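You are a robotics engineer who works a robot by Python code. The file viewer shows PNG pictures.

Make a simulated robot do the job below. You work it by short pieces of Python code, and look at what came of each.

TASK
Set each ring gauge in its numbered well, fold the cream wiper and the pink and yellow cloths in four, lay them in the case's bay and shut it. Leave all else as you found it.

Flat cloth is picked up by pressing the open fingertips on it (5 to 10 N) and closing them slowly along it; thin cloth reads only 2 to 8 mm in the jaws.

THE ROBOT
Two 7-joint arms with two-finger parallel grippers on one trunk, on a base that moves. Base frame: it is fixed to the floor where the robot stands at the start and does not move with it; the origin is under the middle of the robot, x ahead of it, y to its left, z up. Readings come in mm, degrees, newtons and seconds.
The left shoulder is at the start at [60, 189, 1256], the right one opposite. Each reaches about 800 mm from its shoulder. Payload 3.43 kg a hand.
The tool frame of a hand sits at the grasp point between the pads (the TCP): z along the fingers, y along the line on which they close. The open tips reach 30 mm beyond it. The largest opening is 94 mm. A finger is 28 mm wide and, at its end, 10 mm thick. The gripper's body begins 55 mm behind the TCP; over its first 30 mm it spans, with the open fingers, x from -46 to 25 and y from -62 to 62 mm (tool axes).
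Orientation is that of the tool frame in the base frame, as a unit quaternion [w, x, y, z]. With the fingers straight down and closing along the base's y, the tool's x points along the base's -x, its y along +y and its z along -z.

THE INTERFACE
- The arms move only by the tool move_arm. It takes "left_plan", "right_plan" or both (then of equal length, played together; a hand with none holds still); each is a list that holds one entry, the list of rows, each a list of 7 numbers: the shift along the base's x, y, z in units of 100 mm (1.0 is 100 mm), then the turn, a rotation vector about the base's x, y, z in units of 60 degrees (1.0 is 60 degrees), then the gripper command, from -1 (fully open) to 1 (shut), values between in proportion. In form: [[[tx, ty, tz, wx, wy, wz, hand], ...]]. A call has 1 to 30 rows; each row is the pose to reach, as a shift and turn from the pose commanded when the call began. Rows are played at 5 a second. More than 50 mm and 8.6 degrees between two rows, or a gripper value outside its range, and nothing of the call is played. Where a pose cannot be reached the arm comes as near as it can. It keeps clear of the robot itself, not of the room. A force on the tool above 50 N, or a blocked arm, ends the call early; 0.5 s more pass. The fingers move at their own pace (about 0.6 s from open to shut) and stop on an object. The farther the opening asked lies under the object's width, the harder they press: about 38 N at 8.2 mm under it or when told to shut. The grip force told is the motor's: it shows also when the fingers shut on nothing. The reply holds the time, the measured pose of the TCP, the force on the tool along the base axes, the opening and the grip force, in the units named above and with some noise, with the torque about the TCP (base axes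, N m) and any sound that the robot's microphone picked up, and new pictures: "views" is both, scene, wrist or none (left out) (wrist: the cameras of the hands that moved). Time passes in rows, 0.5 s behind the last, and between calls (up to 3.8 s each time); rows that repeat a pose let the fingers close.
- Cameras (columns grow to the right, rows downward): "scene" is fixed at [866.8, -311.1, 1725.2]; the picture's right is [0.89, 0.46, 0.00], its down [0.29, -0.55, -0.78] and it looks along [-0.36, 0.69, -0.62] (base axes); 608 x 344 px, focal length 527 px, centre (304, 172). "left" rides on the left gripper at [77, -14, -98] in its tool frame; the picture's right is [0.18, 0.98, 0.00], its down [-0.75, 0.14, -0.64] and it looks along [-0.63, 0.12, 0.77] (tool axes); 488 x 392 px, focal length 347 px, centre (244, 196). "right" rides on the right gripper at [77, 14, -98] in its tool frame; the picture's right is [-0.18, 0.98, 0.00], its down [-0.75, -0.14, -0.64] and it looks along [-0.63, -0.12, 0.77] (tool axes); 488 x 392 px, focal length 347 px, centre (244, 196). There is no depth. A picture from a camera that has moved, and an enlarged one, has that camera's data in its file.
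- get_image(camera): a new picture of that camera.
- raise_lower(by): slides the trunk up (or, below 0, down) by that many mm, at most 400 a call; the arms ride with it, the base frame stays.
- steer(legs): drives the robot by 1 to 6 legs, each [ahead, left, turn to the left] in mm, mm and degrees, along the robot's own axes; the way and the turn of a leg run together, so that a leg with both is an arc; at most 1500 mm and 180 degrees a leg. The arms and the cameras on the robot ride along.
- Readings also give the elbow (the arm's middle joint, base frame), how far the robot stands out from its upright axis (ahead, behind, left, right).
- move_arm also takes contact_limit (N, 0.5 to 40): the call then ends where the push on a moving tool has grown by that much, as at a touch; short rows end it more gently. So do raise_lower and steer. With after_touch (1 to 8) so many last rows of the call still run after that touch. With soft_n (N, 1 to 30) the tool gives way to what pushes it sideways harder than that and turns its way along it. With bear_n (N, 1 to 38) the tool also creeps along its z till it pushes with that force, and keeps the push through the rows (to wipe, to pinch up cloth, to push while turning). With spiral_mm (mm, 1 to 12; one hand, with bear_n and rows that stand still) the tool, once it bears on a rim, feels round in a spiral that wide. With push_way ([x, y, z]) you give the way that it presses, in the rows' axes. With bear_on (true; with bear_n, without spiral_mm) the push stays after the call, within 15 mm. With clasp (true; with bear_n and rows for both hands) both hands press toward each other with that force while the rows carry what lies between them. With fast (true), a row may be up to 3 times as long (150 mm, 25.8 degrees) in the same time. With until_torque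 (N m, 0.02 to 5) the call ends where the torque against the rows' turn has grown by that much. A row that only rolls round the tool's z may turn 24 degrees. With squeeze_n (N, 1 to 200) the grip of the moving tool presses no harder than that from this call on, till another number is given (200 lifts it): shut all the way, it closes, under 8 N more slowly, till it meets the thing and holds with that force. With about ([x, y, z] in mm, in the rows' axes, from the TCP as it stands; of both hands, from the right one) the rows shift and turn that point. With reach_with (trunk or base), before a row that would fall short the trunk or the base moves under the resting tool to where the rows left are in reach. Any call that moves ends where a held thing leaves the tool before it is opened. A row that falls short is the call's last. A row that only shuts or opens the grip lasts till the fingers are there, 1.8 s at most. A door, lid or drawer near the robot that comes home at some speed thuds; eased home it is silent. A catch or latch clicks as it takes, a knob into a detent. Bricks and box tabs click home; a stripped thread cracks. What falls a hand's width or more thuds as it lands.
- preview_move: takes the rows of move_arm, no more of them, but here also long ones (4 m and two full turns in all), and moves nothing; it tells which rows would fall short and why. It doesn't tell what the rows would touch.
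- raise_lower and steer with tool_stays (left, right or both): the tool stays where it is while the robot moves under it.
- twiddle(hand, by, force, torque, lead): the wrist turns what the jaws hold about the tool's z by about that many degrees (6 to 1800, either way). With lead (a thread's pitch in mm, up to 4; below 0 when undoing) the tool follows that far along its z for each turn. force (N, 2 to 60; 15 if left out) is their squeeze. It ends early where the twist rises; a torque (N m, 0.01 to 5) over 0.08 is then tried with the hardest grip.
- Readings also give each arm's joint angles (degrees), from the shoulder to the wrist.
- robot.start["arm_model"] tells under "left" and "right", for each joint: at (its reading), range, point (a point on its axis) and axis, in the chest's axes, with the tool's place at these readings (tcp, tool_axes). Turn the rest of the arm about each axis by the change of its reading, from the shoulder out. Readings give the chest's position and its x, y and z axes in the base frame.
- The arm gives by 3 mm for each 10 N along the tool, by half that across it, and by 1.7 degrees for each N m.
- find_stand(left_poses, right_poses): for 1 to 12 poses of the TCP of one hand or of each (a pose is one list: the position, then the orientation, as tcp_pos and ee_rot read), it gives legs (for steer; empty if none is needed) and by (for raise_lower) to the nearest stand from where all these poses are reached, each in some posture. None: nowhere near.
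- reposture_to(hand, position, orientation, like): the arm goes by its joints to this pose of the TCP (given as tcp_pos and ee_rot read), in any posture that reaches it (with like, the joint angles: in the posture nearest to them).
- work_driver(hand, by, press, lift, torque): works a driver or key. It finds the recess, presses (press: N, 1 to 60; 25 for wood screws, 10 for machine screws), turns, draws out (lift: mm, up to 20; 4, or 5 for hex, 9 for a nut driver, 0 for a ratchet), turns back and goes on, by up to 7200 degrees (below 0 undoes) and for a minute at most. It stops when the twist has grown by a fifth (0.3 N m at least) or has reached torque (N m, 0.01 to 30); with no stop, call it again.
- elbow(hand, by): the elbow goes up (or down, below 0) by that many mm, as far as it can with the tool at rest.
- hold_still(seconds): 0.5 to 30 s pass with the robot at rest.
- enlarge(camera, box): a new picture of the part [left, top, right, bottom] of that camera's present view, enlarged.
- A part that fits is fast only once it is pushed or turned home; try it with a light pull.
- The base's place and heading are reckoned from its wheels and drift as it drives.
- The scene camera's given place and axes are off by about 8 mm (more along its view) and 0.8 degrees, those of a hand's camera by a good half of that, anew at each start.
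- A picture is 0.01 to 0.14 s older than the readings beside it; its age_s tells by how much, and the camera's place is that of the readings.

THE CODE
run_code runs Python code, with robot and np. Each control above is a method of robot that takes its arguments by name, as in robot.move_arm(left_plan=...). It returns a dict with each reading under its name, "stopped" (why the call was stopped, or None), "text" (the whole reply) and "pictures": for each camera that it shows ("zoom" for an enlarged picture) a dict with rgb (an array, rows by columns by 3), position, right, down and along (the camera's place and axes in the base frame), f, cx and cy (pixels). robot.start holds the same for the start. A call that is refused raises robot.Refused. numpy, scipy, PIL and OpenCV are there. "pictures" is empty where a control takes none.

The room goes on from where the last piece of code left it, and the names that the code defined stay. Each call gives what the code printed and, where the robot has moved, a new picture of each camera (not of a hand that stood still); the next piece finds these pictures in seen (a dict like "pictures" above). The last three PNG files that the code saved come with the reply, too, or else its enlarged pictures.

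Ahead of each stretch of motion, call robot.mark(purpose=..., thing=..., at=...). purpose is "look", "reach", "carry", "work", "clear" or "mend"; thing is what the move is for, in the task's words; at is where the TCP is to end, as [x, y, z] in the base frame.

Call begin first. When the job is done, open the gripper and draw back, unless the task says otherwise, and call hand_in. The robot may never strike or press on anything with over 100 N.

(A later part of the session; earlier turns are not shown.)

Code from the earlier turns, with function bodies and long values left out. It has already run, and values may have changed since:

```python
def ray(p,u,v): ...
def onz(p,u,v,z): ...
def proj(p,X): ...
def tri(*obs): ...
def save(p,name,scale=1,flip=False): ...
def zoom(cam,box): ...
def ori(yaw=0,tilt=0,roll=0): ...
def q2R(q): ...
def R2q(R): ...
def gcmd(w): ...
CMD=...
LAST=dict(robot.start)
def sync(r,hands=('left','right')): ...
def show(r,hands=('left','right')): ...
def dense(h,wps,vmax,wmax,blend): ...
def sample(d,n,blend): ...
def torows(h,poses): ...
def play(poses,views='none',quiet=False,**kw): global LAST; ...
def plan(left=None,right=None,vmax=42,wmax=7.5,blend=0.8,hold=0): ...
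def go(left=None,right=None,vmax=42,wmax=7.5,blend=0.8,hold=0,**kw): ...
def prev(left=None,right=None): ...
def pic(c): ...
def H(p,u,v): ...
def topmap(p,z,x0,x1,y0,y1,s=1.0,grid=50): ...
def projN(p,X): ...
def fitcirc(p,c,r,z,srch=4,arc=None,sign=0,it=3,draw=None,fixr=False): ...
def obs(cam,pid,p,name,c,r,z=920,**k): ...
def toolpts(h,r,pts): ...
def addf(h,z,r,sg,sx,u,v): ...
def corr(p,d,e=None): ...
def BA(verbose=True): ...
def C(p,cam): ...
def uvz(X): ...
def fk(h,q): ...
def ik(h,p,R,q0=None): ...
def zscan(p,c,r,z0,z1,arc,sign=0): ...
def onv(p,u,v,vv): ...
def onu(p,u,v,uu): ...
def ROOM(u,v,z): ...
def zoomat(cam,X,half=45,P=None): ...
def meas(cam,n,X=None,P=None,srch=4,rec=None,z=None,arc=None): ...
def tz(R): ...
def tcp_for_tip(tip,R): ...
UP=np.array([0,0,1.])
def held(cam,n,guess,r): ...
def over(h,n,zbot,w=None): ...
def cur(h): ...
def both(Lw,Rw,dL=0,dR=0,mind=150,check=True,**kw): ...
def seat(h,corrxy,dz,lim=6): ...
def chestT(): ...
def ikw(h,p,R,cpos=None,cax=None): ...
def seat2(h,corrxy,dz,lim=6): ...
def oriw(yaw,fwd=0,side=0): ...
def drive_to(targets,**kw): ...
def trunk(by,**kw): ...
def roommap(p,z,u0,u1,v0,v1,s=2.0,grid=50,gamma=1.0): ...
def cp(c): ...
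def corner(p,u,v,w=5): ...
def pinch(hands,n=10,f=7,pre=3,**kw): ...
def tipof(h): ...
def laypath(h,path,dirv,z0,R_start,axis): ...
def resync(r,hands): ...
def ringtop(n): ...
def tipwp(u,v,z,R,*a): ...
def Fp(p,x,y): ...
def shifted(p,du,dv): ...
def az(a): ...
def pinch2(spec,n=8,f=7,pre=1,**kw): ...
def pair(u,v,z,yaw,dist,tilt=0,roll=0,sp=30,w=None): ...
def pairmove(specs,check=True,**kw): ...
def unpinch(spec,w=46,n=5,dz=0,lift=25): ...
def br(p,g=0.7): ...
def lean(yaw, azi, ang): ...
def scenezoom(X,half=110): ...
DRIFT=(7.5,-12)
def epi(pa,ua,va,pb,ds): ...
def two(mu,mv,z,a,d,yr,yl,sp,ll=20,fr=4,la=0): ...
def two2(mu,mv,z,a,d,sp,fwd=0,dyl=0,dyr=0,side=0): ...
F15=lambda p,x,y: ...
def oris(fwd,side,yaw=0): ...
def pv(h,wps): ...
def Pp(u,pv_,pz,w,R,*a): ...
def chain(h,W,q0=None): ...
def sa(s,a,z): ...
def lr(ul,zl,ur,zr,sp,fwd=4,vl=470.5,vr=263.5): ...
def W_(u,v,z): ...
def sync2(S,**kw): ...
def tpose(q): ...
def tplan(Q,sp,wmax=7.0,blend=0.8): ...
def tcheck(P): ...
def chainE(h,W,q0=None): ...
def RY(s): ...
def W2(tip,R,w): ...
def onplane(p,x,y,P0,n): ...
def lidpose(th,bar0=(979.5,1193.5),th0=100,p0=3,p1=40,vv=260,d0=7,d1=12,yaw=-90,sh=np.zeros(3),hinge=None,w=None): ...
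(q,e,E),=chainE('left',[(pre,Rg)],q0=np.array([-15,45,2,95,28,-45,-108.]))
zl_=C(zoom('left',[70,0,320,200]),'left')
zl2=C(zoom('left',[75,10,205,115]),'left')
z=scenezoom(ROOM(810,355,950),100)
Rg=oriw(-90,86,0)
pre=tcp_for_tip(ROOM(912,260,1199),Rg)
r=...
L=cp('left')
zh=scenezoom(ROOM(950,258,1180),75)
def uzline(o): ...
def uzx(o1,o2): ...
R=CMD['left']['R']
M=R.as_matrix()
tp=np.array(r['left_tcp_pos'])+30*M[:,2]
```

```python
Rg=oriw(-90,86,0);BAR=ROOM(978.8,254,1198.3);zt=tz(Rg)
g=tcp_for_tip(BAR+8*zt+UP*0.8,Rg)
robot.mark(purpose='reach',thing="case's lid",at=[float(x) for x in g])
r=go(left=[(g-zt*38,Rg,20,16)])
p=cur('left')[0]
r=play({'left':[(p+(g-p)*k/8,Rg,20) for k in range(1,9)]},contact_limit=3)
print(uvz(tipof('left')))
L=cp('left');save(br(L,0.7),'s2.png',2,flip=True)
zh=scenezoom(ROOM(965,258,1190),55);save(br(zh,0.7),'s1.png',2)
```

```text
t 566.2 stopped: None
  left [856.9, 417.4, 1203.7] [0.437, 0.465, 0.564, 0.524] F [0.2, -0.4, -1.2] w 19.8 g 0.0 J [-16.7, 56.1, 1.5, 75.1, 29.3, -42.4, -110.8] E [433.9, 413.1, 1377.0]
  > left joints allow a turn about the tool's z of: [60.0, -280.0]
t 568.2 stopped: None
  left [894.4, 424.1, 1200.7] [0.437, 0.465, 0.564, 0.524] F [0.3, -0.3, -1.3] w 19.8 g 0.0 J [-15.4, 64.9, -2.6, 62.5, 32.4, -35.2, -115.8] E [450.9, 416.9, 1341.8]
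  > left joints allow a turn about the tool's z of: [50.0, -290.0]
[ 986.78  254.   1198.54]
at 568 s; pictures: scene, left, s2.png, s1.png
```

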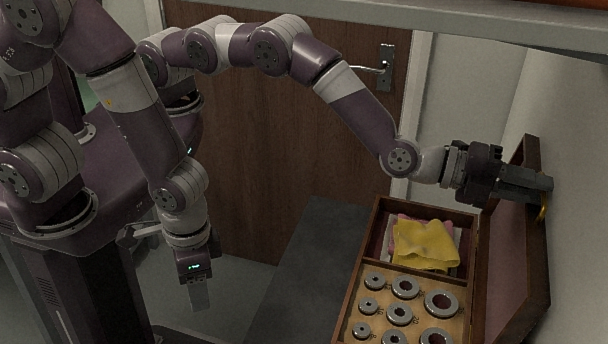

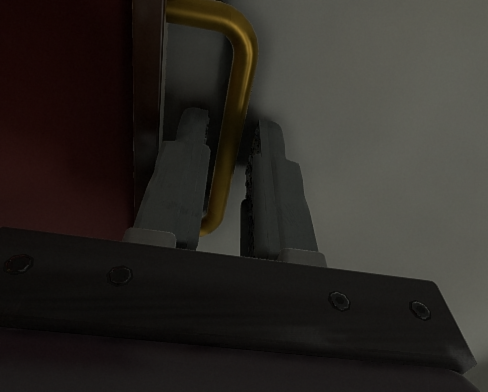

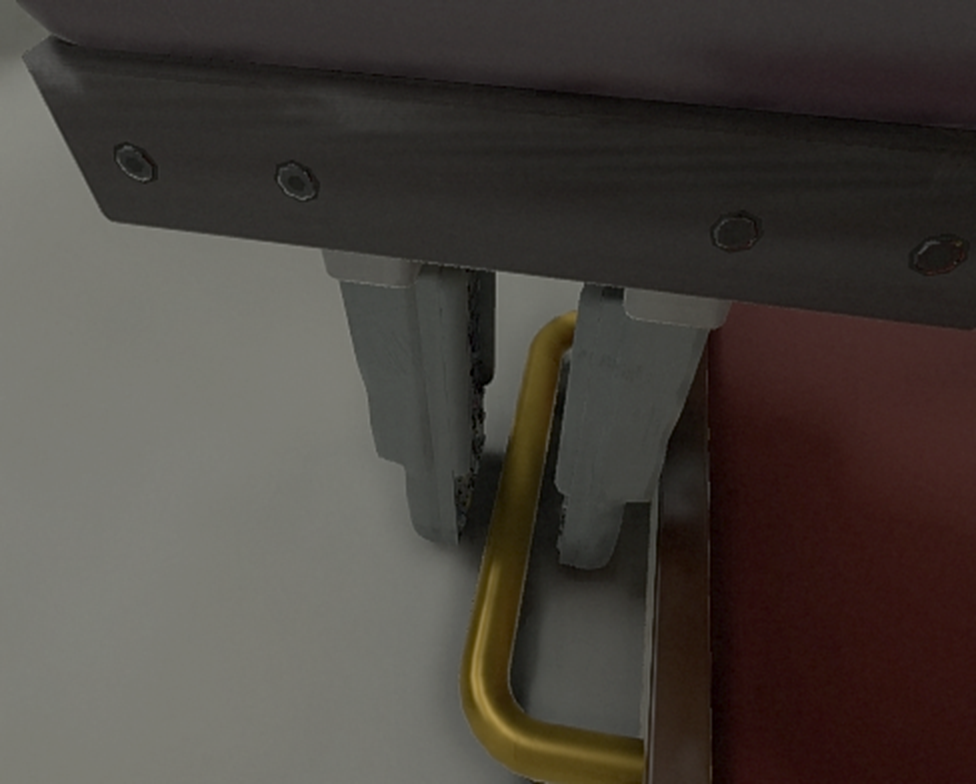

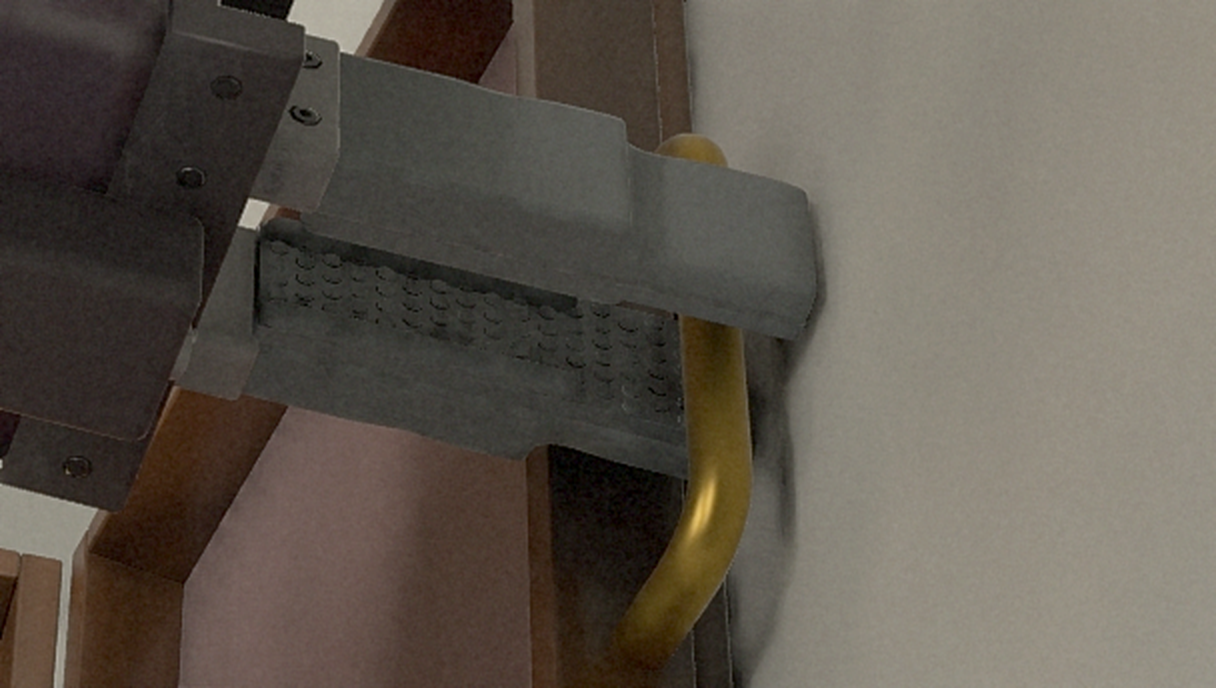

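```python
b1=uzx(Fp(L,519,500),H(zh,717,400));b2=uzx(Fp(L,497,620),H(zh,717,400));print(b1,b2)
bz=float((b1[1]+b2[1])/2);bz=np.clip(bz,1196.5,1200.5)
def LP(th,w=0,**k): return lidpose(th,bar0=(978.8,bz),p0=4,p1=45,vv=254,d0=8,d1=12,hinge=(922,948.5),w=w,**k)
p,R,_=LP(100)
robot.mark(purpose='work',thing="case's lid",at=[float(x) for x in LP(0)[0]])
r=play({'left':[(p,R,12),(p,R,0),(p,R,0)]},squeeze_n=9)
if 6<r['left_gripper_width']<13:
    r=play({'left':[LP(t) for t in (99.3,98,96,93,90,87,85)]})
L=cp('left');save(br(L,0.7),'s2.png',2,flip=True)
zh=scenezoom(ROOM(920,258,1190),70);save(br(zh,0.7),'s1.png',2)
print(r['left_ft_torque'] if 'left_ft_torque' in r else '')
```

```text
[ 978.2 1198.6] [ 978.3 1198.4]
t 569.6 stopped: None
  left [894.5, 424.1, 1199.5] [0.433, 0.469, 0.563, 0.524] F [-0.1, -0.3, -1.1] w 8.8 g 12.5 J [-15.4, 65.0, -2.6, 62.4, 32.6, -34.9, -116.5] E [451.0, 418.1, 1342.0]
  > left joints allow a turn about the tool's z of: [50.0, -290.0]
t 571.4 stopped: None
  left [829.1, 411.9, 1207.4] [0.408, 0.49, 0.589, 0.496] F [0.7, -0.6, -4.9] w 8.8 g 12.8 J [-17.8, 48.5, 3.0, 82.9, 33.4, -38.7, -113.8] E [414.2, 411.0, 1408.9]
  > left joints allow a turn about the tool's z of: [50.0, -290.0]
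at 571 s; pictures: scene, left, s2.png, s1.png
```

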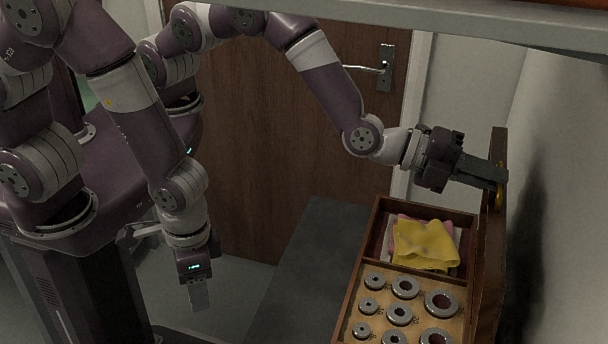

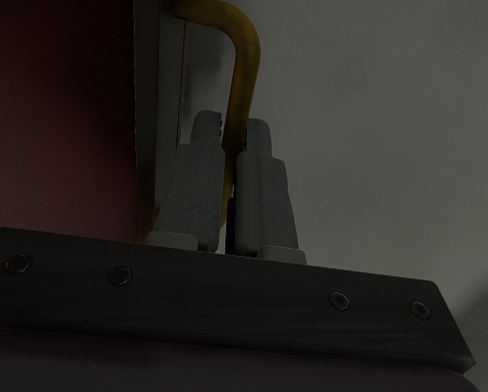

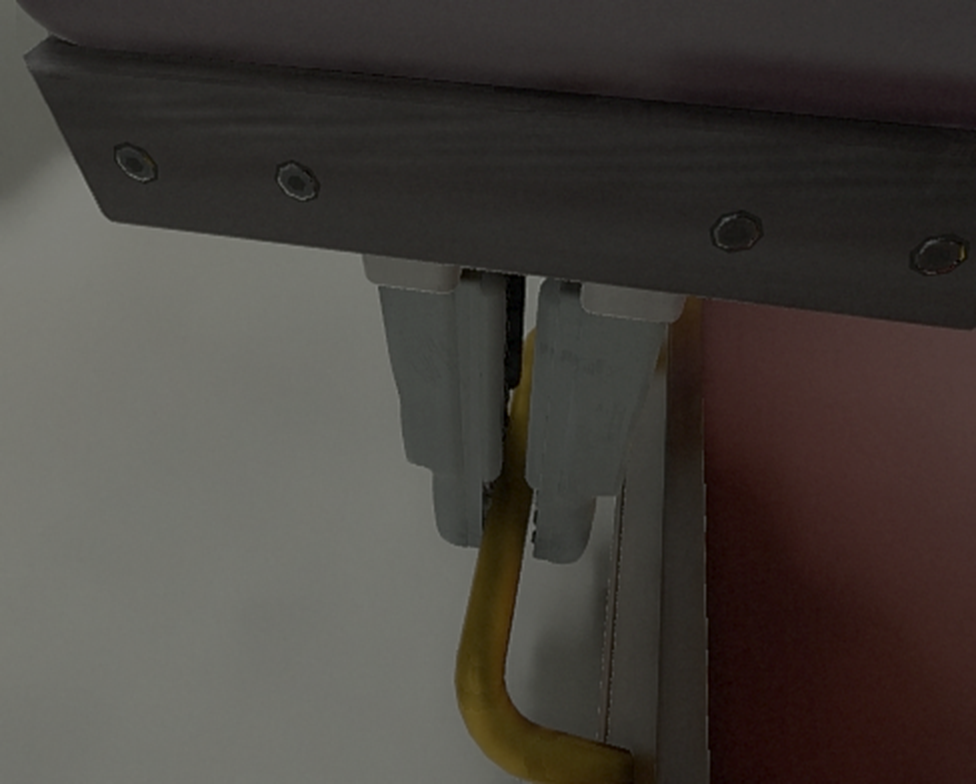

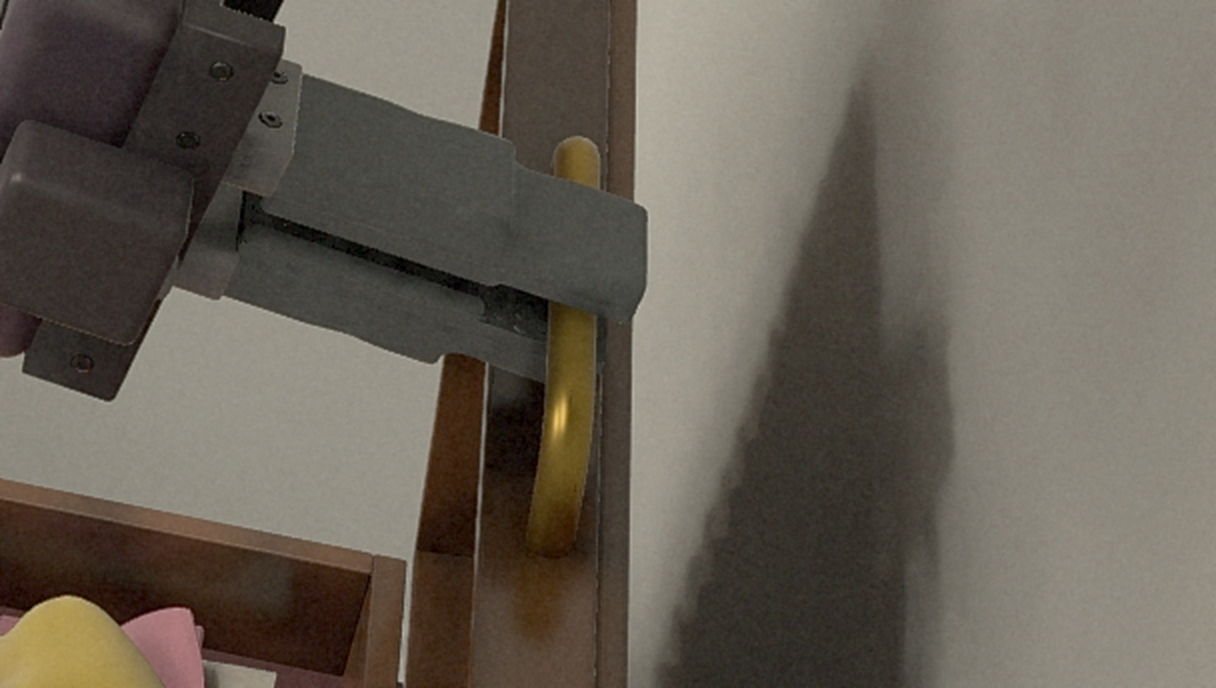

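```python
def LP(th,w=0,hinge=(924.5,948),**k): return lidpose(th,bar0=(978.8,bz),p0=4,p1=45,vv=254,d0=8,d1=12,hinge=hinge,w=w,**k)
ps=[LP(t) for t in (83,79,74,68,62,56,51,47,45)]
print(robot.preview_move(left_plan=[torows('left',ps+[LP(t) for t in (30,15,0)])])['text'])
r=play({'left':ps})
print('F room',uvz(np.array(r['left_ft_force'])),'elbow',uvz(np.array(r['left_elbow'])))
L=cp('left');save(br(L,0.7),'s2.png',2,flip=True)
zh=scenezoom(ROOM(780,258,1090),130);save(br(zh,0.7),'s1.png',2)
```

```text
every row is in reach
t 573.9 stopped: None
  left [672.3, 382.5, 1146.2] [0.337, 0.541, 0.655, 0.406] F [-2.7, -1.1, 1.0] w 8.8 g 25.9 J [-25.7, 28.7, 13.0, 112.9, 39.4, -42.4, -107.5] E [350.9, 393.2, 1467.0]
  > left joints allow a turn about the tool's z of: [60.0, -320.0]
F room [-2.86 -0.59  1.  ] elbow [ 416.68  322.67 1467.  ]
at 574 s; pictures: scene, left, s2.png, s1.png
```

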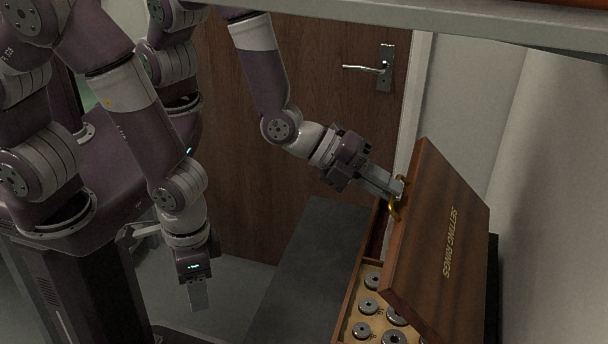

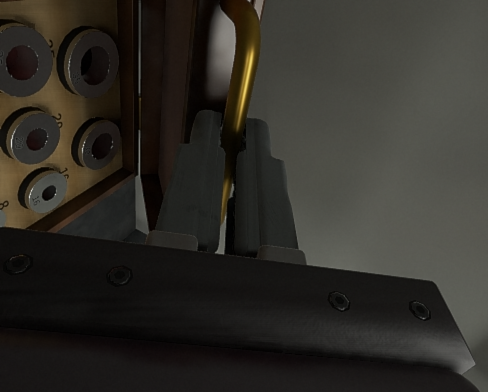

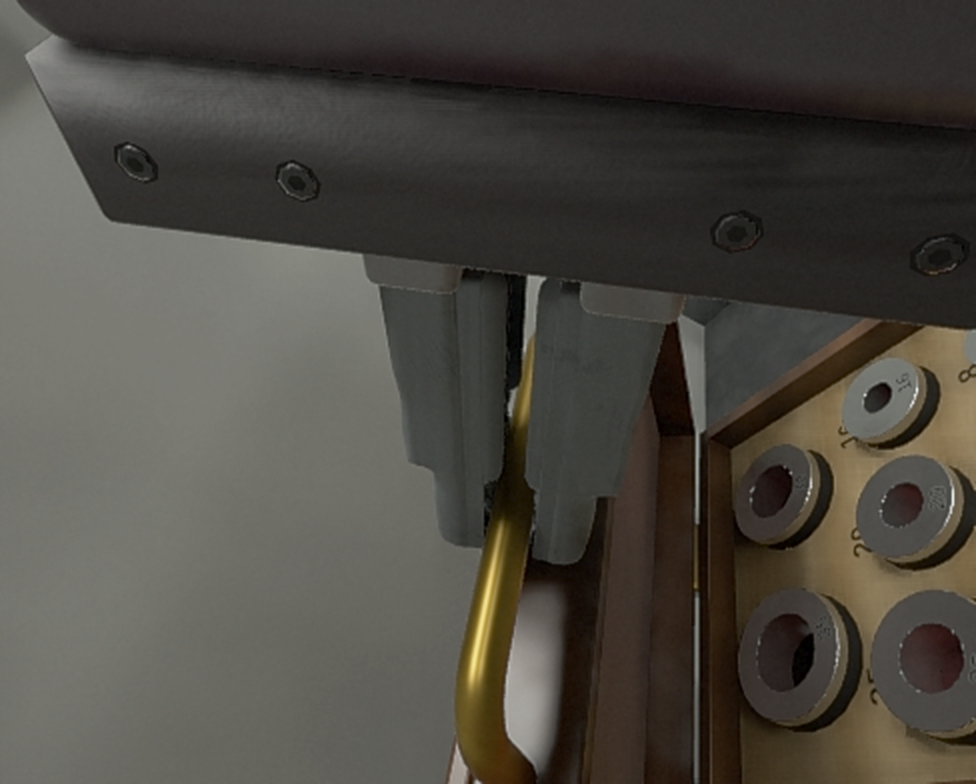

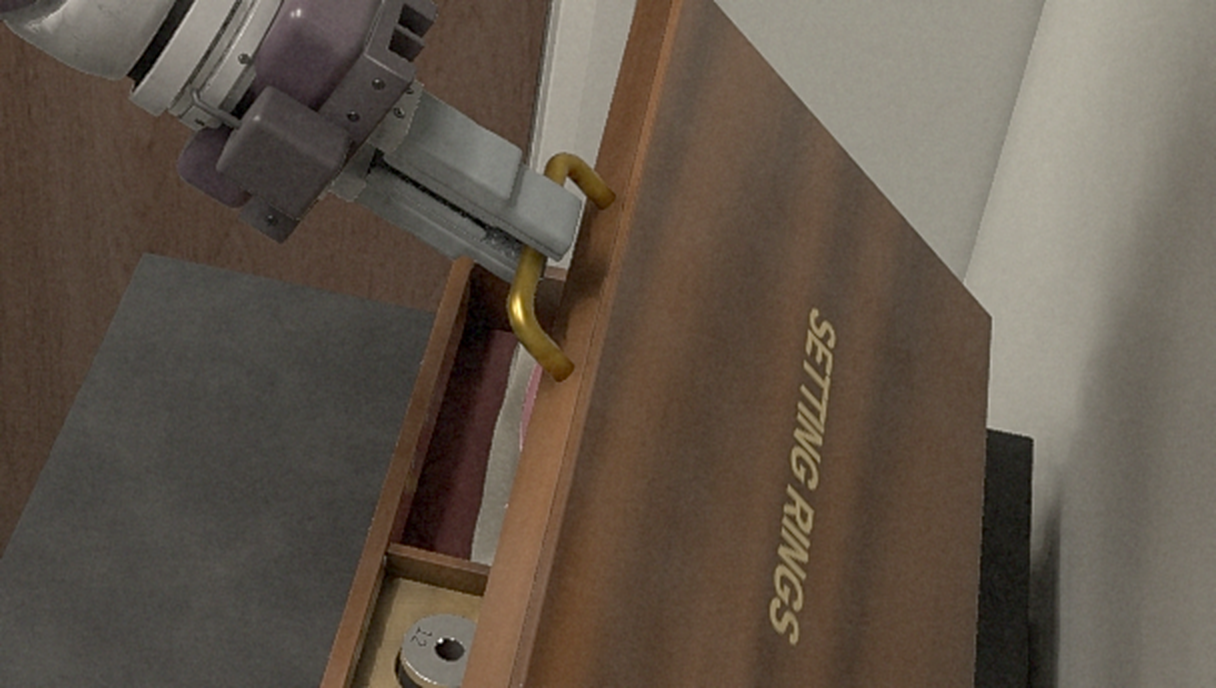

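```python
def LQ(th,w=13.5): return lidpose(th,bar0=(978.8,bz),p0=4,p1=45,vv=254,d0=10.5,d1=10.5,hinge=(924.5,948),w=w)
ps=[LQ(t) for t in (44,41,37,32,27,22,17,13,10,8)]
r=play({'left':ps})
print('F room',uvz(np.array(r['left_ft_force'])),uvz(tipof('left')))
L=cp('left');save(br(L,0.7),'s2.png',2,flip=True)
zh=scenezoom(ROOM(740,258,970),130);save(br(zh,0.7),'s1.png',2)
R_=cp('right');save(br(R_,0.6),'s3.png',2,flip=True)
```

```text
t 576.2 stopped: None
  left [600.2, 369.3, 1006.1] [0.261, 0.581, 0.703, 0.316] F [-0.8, 0.3, -2.6] w 13.9 g 1.3 J [-29.4, 37.8, 22.0, 113.8, 35.6, -43.1, -95.0] E [388.0, 364.2, 1407.9]
  > left joints allow a turn about the tool's z of: [80.0, -300.0]
F room [-0.73  0.44 -2.6 ] [680.09 254.   986.54]
at 576 s; pictures: scene, left, s2.png, s1.png, s3.png
```

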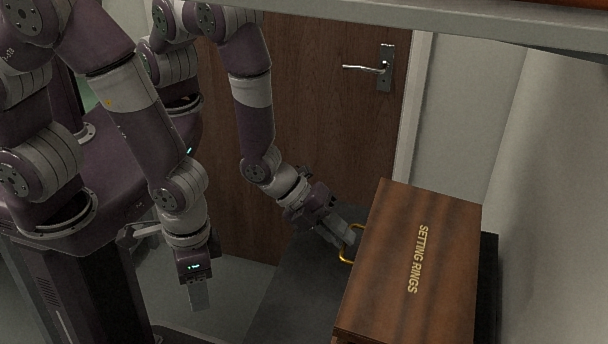

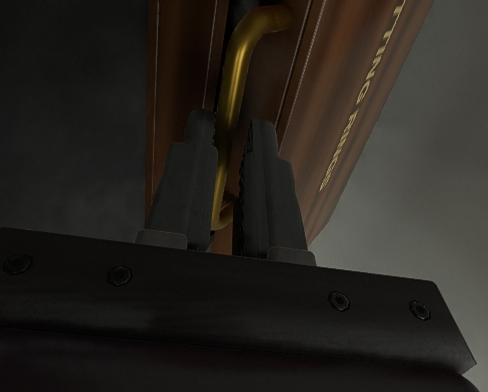

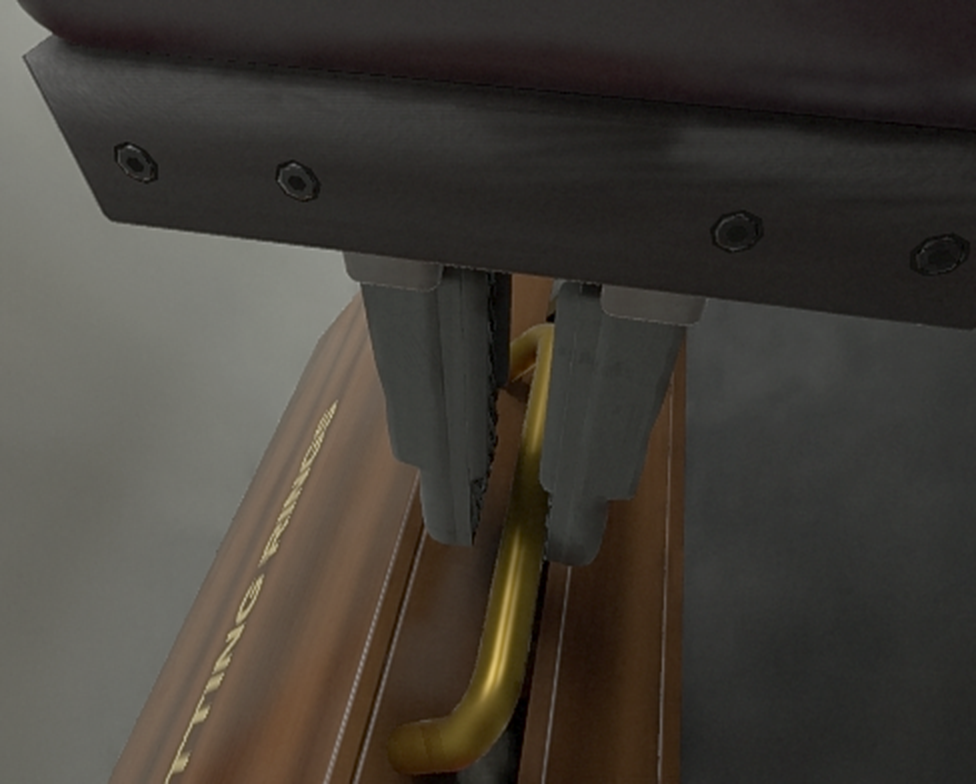

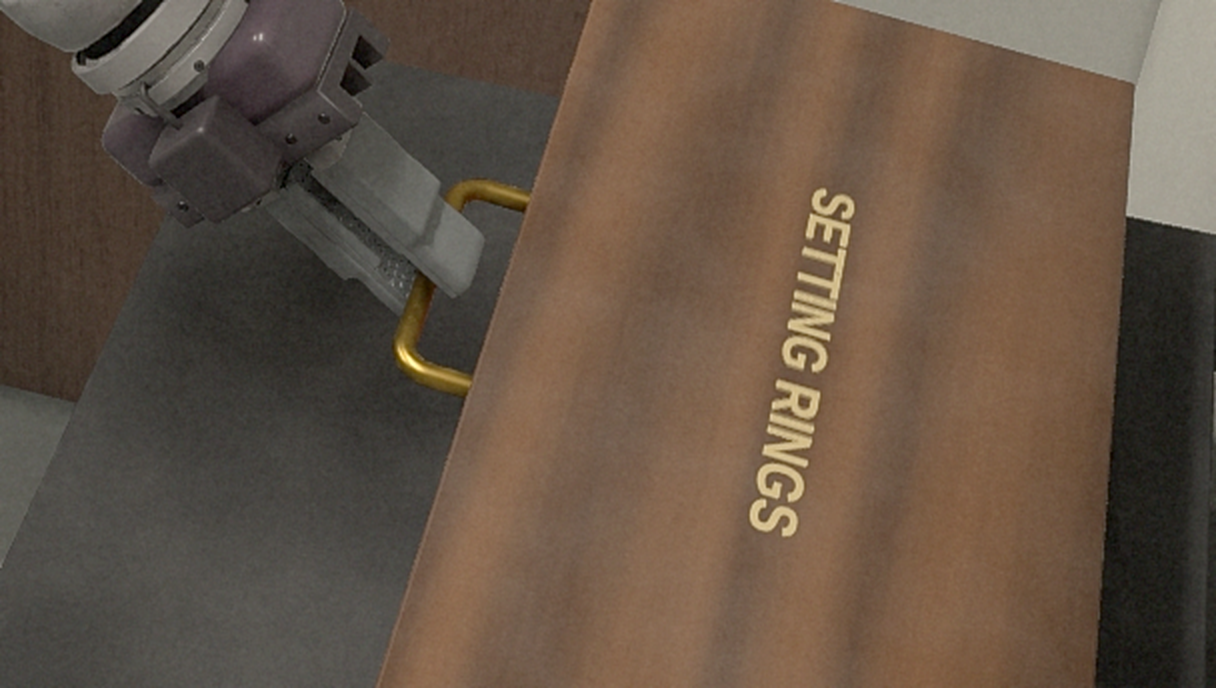

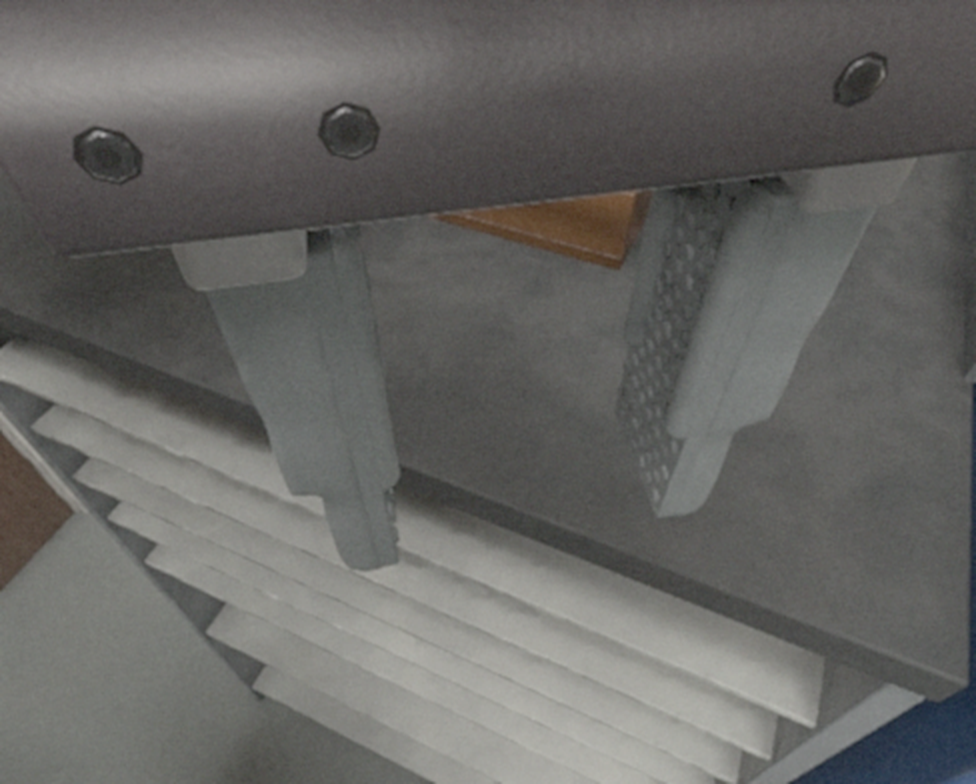

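```python
ps=[LQ(t) for t in (7,5.8,4.6,3.5,2.5,1.7,1,0.4,-0.1,-0.6,-1.1,-1.6,-2.1,-2.6)]
r=play({'left':ps},contact_limit=6)
print('F room',uvz(np.array(r['left_ft_force'])),uvz(tipof('left')))
L=cp('left');save(br(L,0.6),'s2.png',2,flip=True)
zh=scenezoom(ROOM(800,200,960),150);save(br(zh,0.7),'s1.png',2)
zl2=C(zoom('left',[120,0,300,145]),'left');save(br(zl2,0.5),'s3.png',2,flip=True)
```

```text
t 578.7 stopped: stopped in row 10 (left hand): the force on the tool changed by as much as was asked; the commanded pose now lies on the row's line, as far along as the tool got
  left [599.2, 368.6, 976.1] [0.245, 0.588, 0.712, 0.296] F [2.8, 0.5, 0.7] w 14.1 g 1.9 J [-28.9, 44.0, 19.5, 112.3, 34.1, -41.8, -93.2] E [403.1, 360.9, 1388.0]
  > left joints allow a turn about the tool's z of: [80.0, -300.0]
  > heard: thud
  > stopped in row 10 (left hand): the force on the tool changed by as much as was asked; the commanded pose now lies on the row's line, as far along as the tool got
F room [ 2.84 -0.02  0.7 ] [677.62 253.36 954.96]
at 579 s; pictures: scene, left, s2.png, s1.png, s3.png
```

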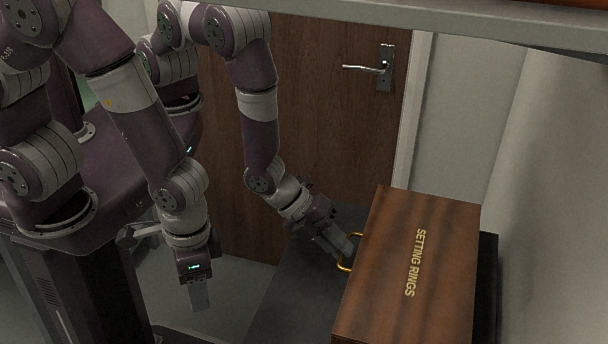

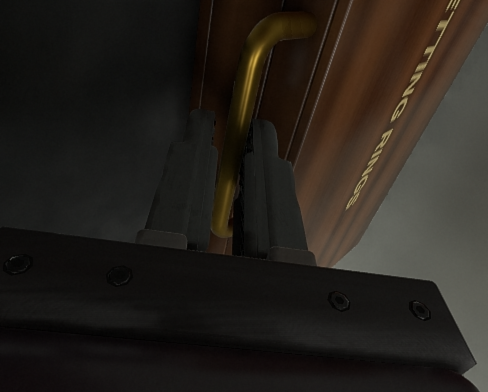

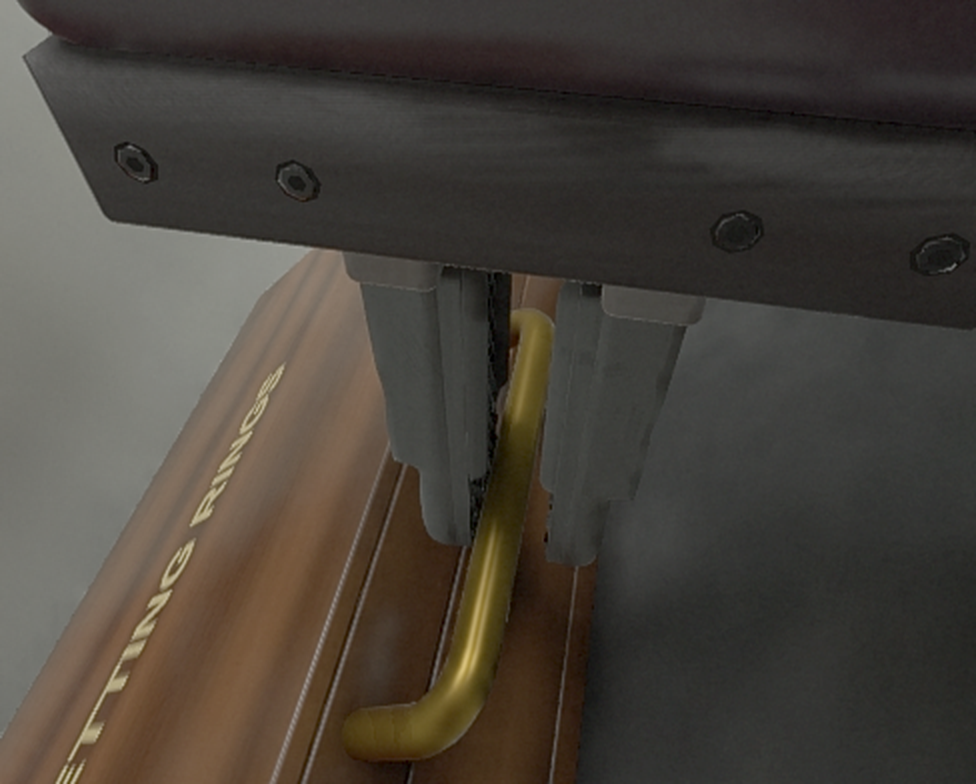

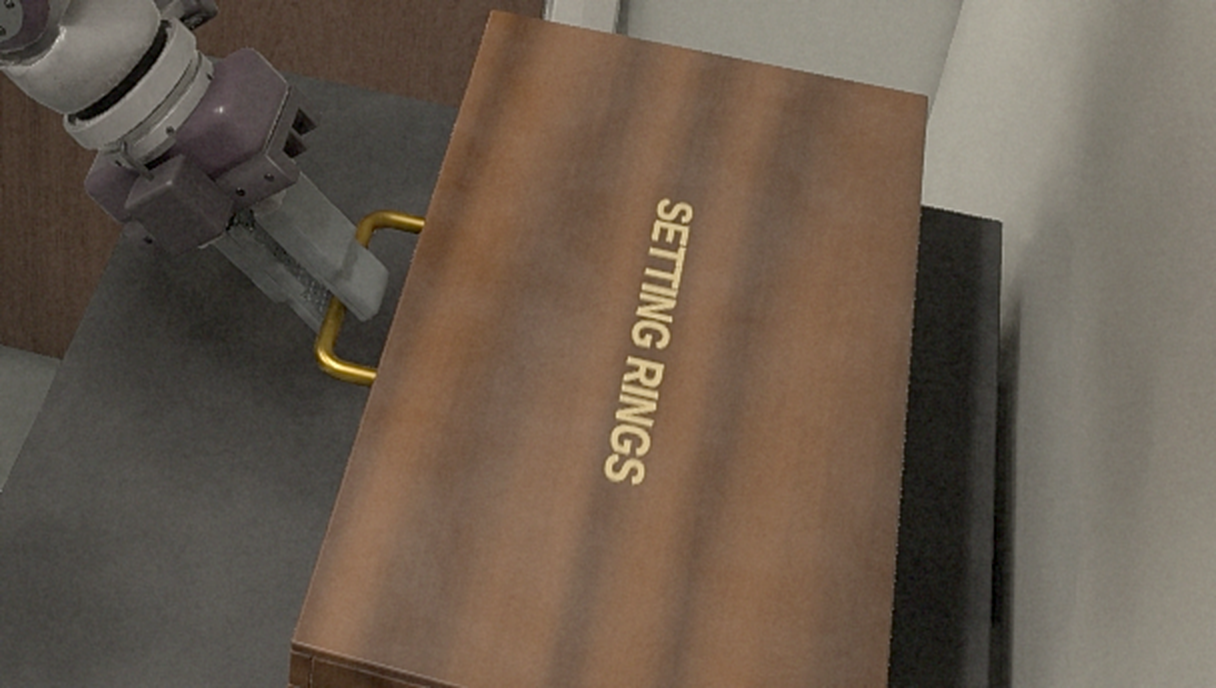

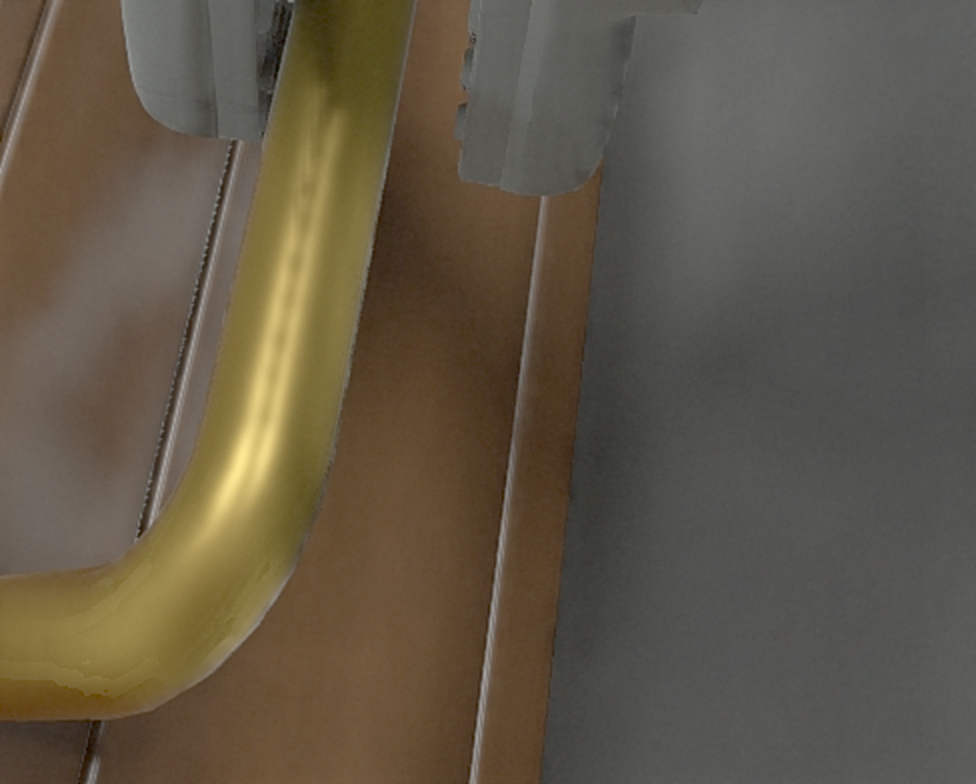

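```python
p,R,w=cur('left');zt=tz(R);y=R.as_matrix()[:,1];up=y if y[2]>0 else -y
ps=[(p+up*1.5,R,22),(p+up*2-zt*5,R,23),(p+up*2-zt*16,R,24),(p+up*2-zt*32,R,28),(p+up*2-zt*52,R,45),(p+up*2-zt*70,R,70),(p+up*2-zt*82,R,90),(p+up*2-zt*86,R,94)]
print(robot.preview_move(left_plan=[torows('left',ps)])['text'])
robot.mark(purpose='clear',thing="case's lid",at=[float(x) for x in ps[-1][0]])
r=play({'left':ps},squeeze_n=200)
print(uvz(tipof('left')),'elbow',uvz(np.array(r['left_elbow'])))
L=cp('left');save(br(L,0.6),'s2.png',2,flip=True)
zl2=C(zoom('left',[140,0,340,160]),'left');save(br(zl2,0.5),'s3.png',2,flip=True)
zh=shifted(C(zoom('scene',[310,280,423,344]),'scene'),*DRIFT);save(br(zh,0.6),'s1.png',2)
```

```text
every row is in reach
t 580.8 stopped: None
  left [538.8, 357.7, 1037.5] [0.244, 0.588, 0.712, 0.295] F [-0.1, 0.3, -0.8] w 93.9 g 0.0 J [-35.3, 29.3, 19.9, 127.2, 40.5, -42.3, -93.2] E [348.9, 354.9, 1451.0]
  > left joints allow a turn about the tool's z of: [80.0, -300.0]
[ 618.02  253.01 1016.99] elbow [ 407.73  285.38 1451.  ]
at 581 s; pictures: scene, left, s2.png, s3.png, s1.png
```

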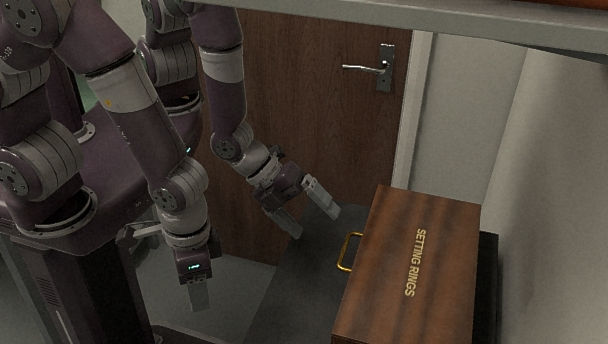

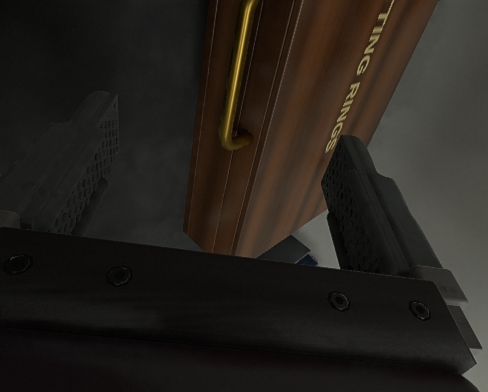

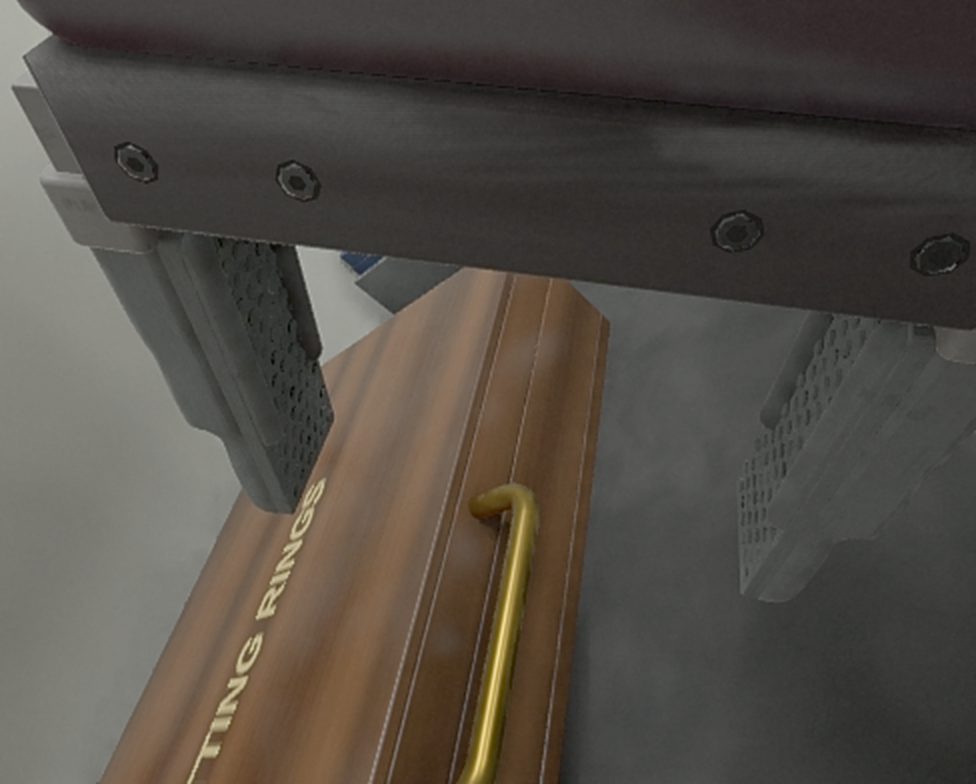

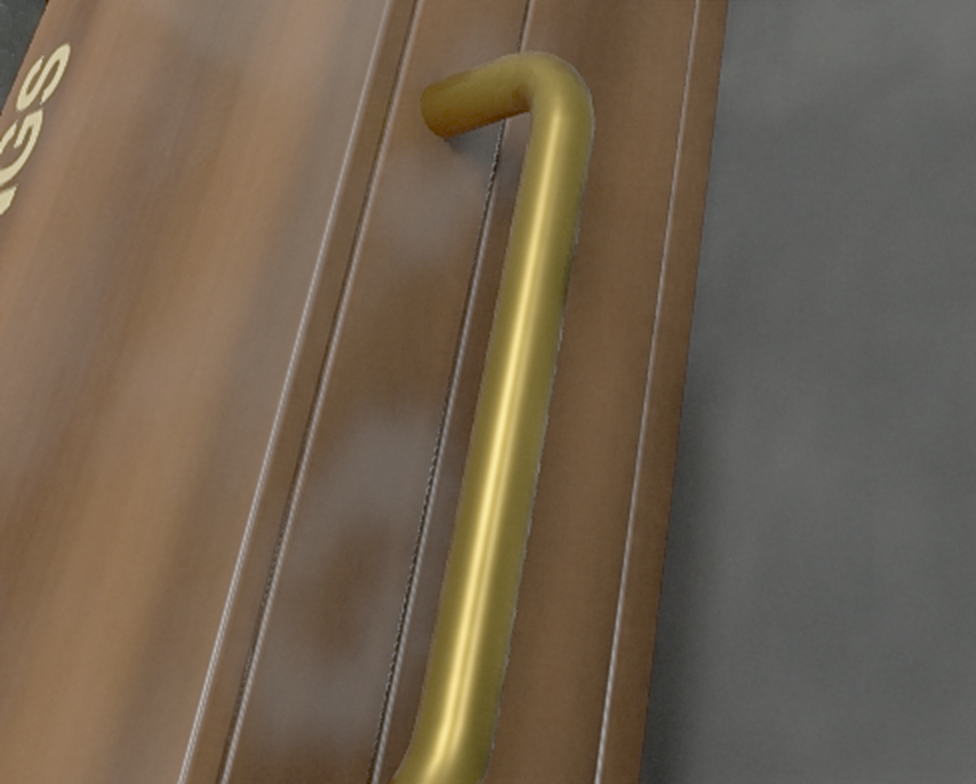

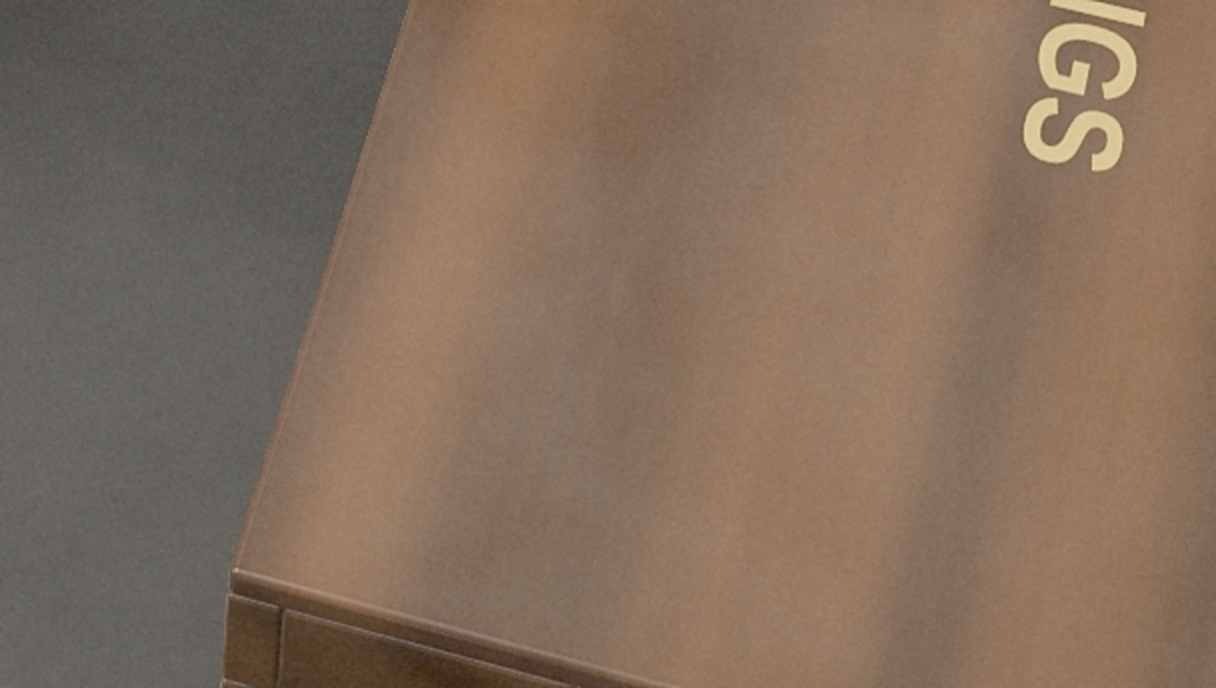

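```python
zf=scenezoom(ROOM(800,250,960),190);save(br(zf,0.8),'s1.png',2)
S=shifted(cp('scene'),*DRIFT)
print(uvz(onz(S,378,185,974)),uvz(onz(S,481.5,204.5,974)),uvz(onz(S,333,332.5,974)))
print(LAST['left_gripper_width'],LAST['right_gripper_width'],uvz(tipof('right')))
```

```text
[694.52 463.6  974.  ] [920.84 467.42 974.  ] [697.71  57.76 974.  ]
93.9 49.9 [ 473.58   23.01 1030.  ]
at 581 s; pictures: s1.png
```

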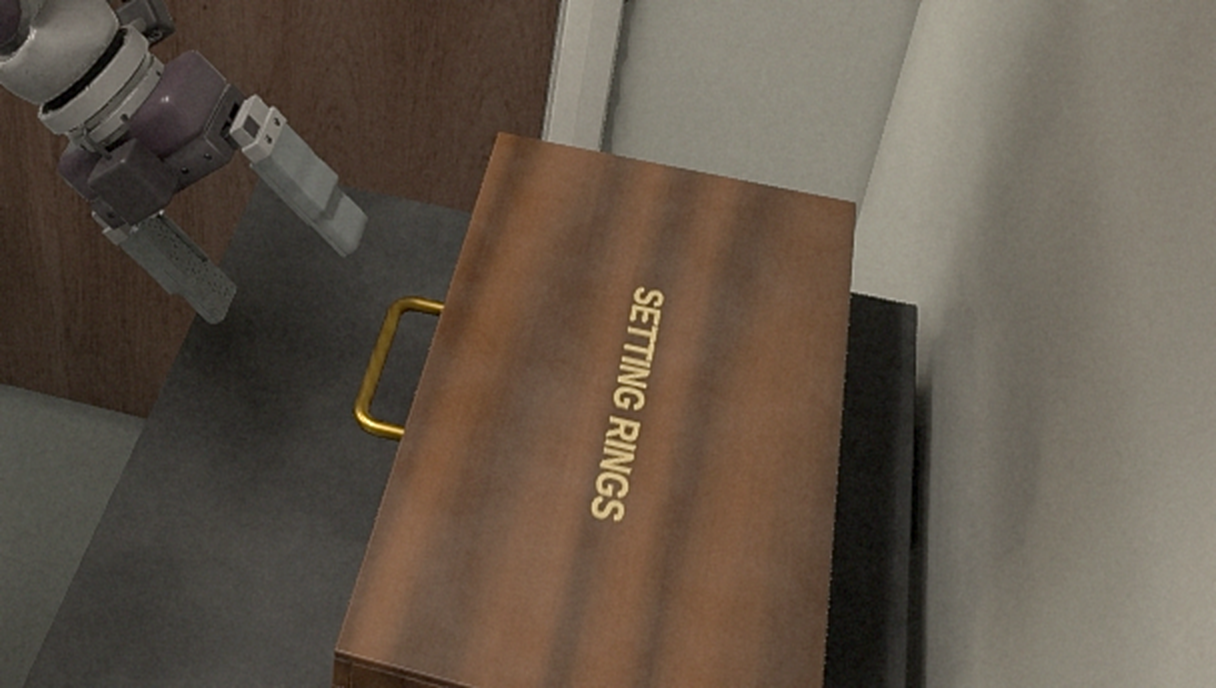

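Request:
hand_in()

```text
Handed in.
```

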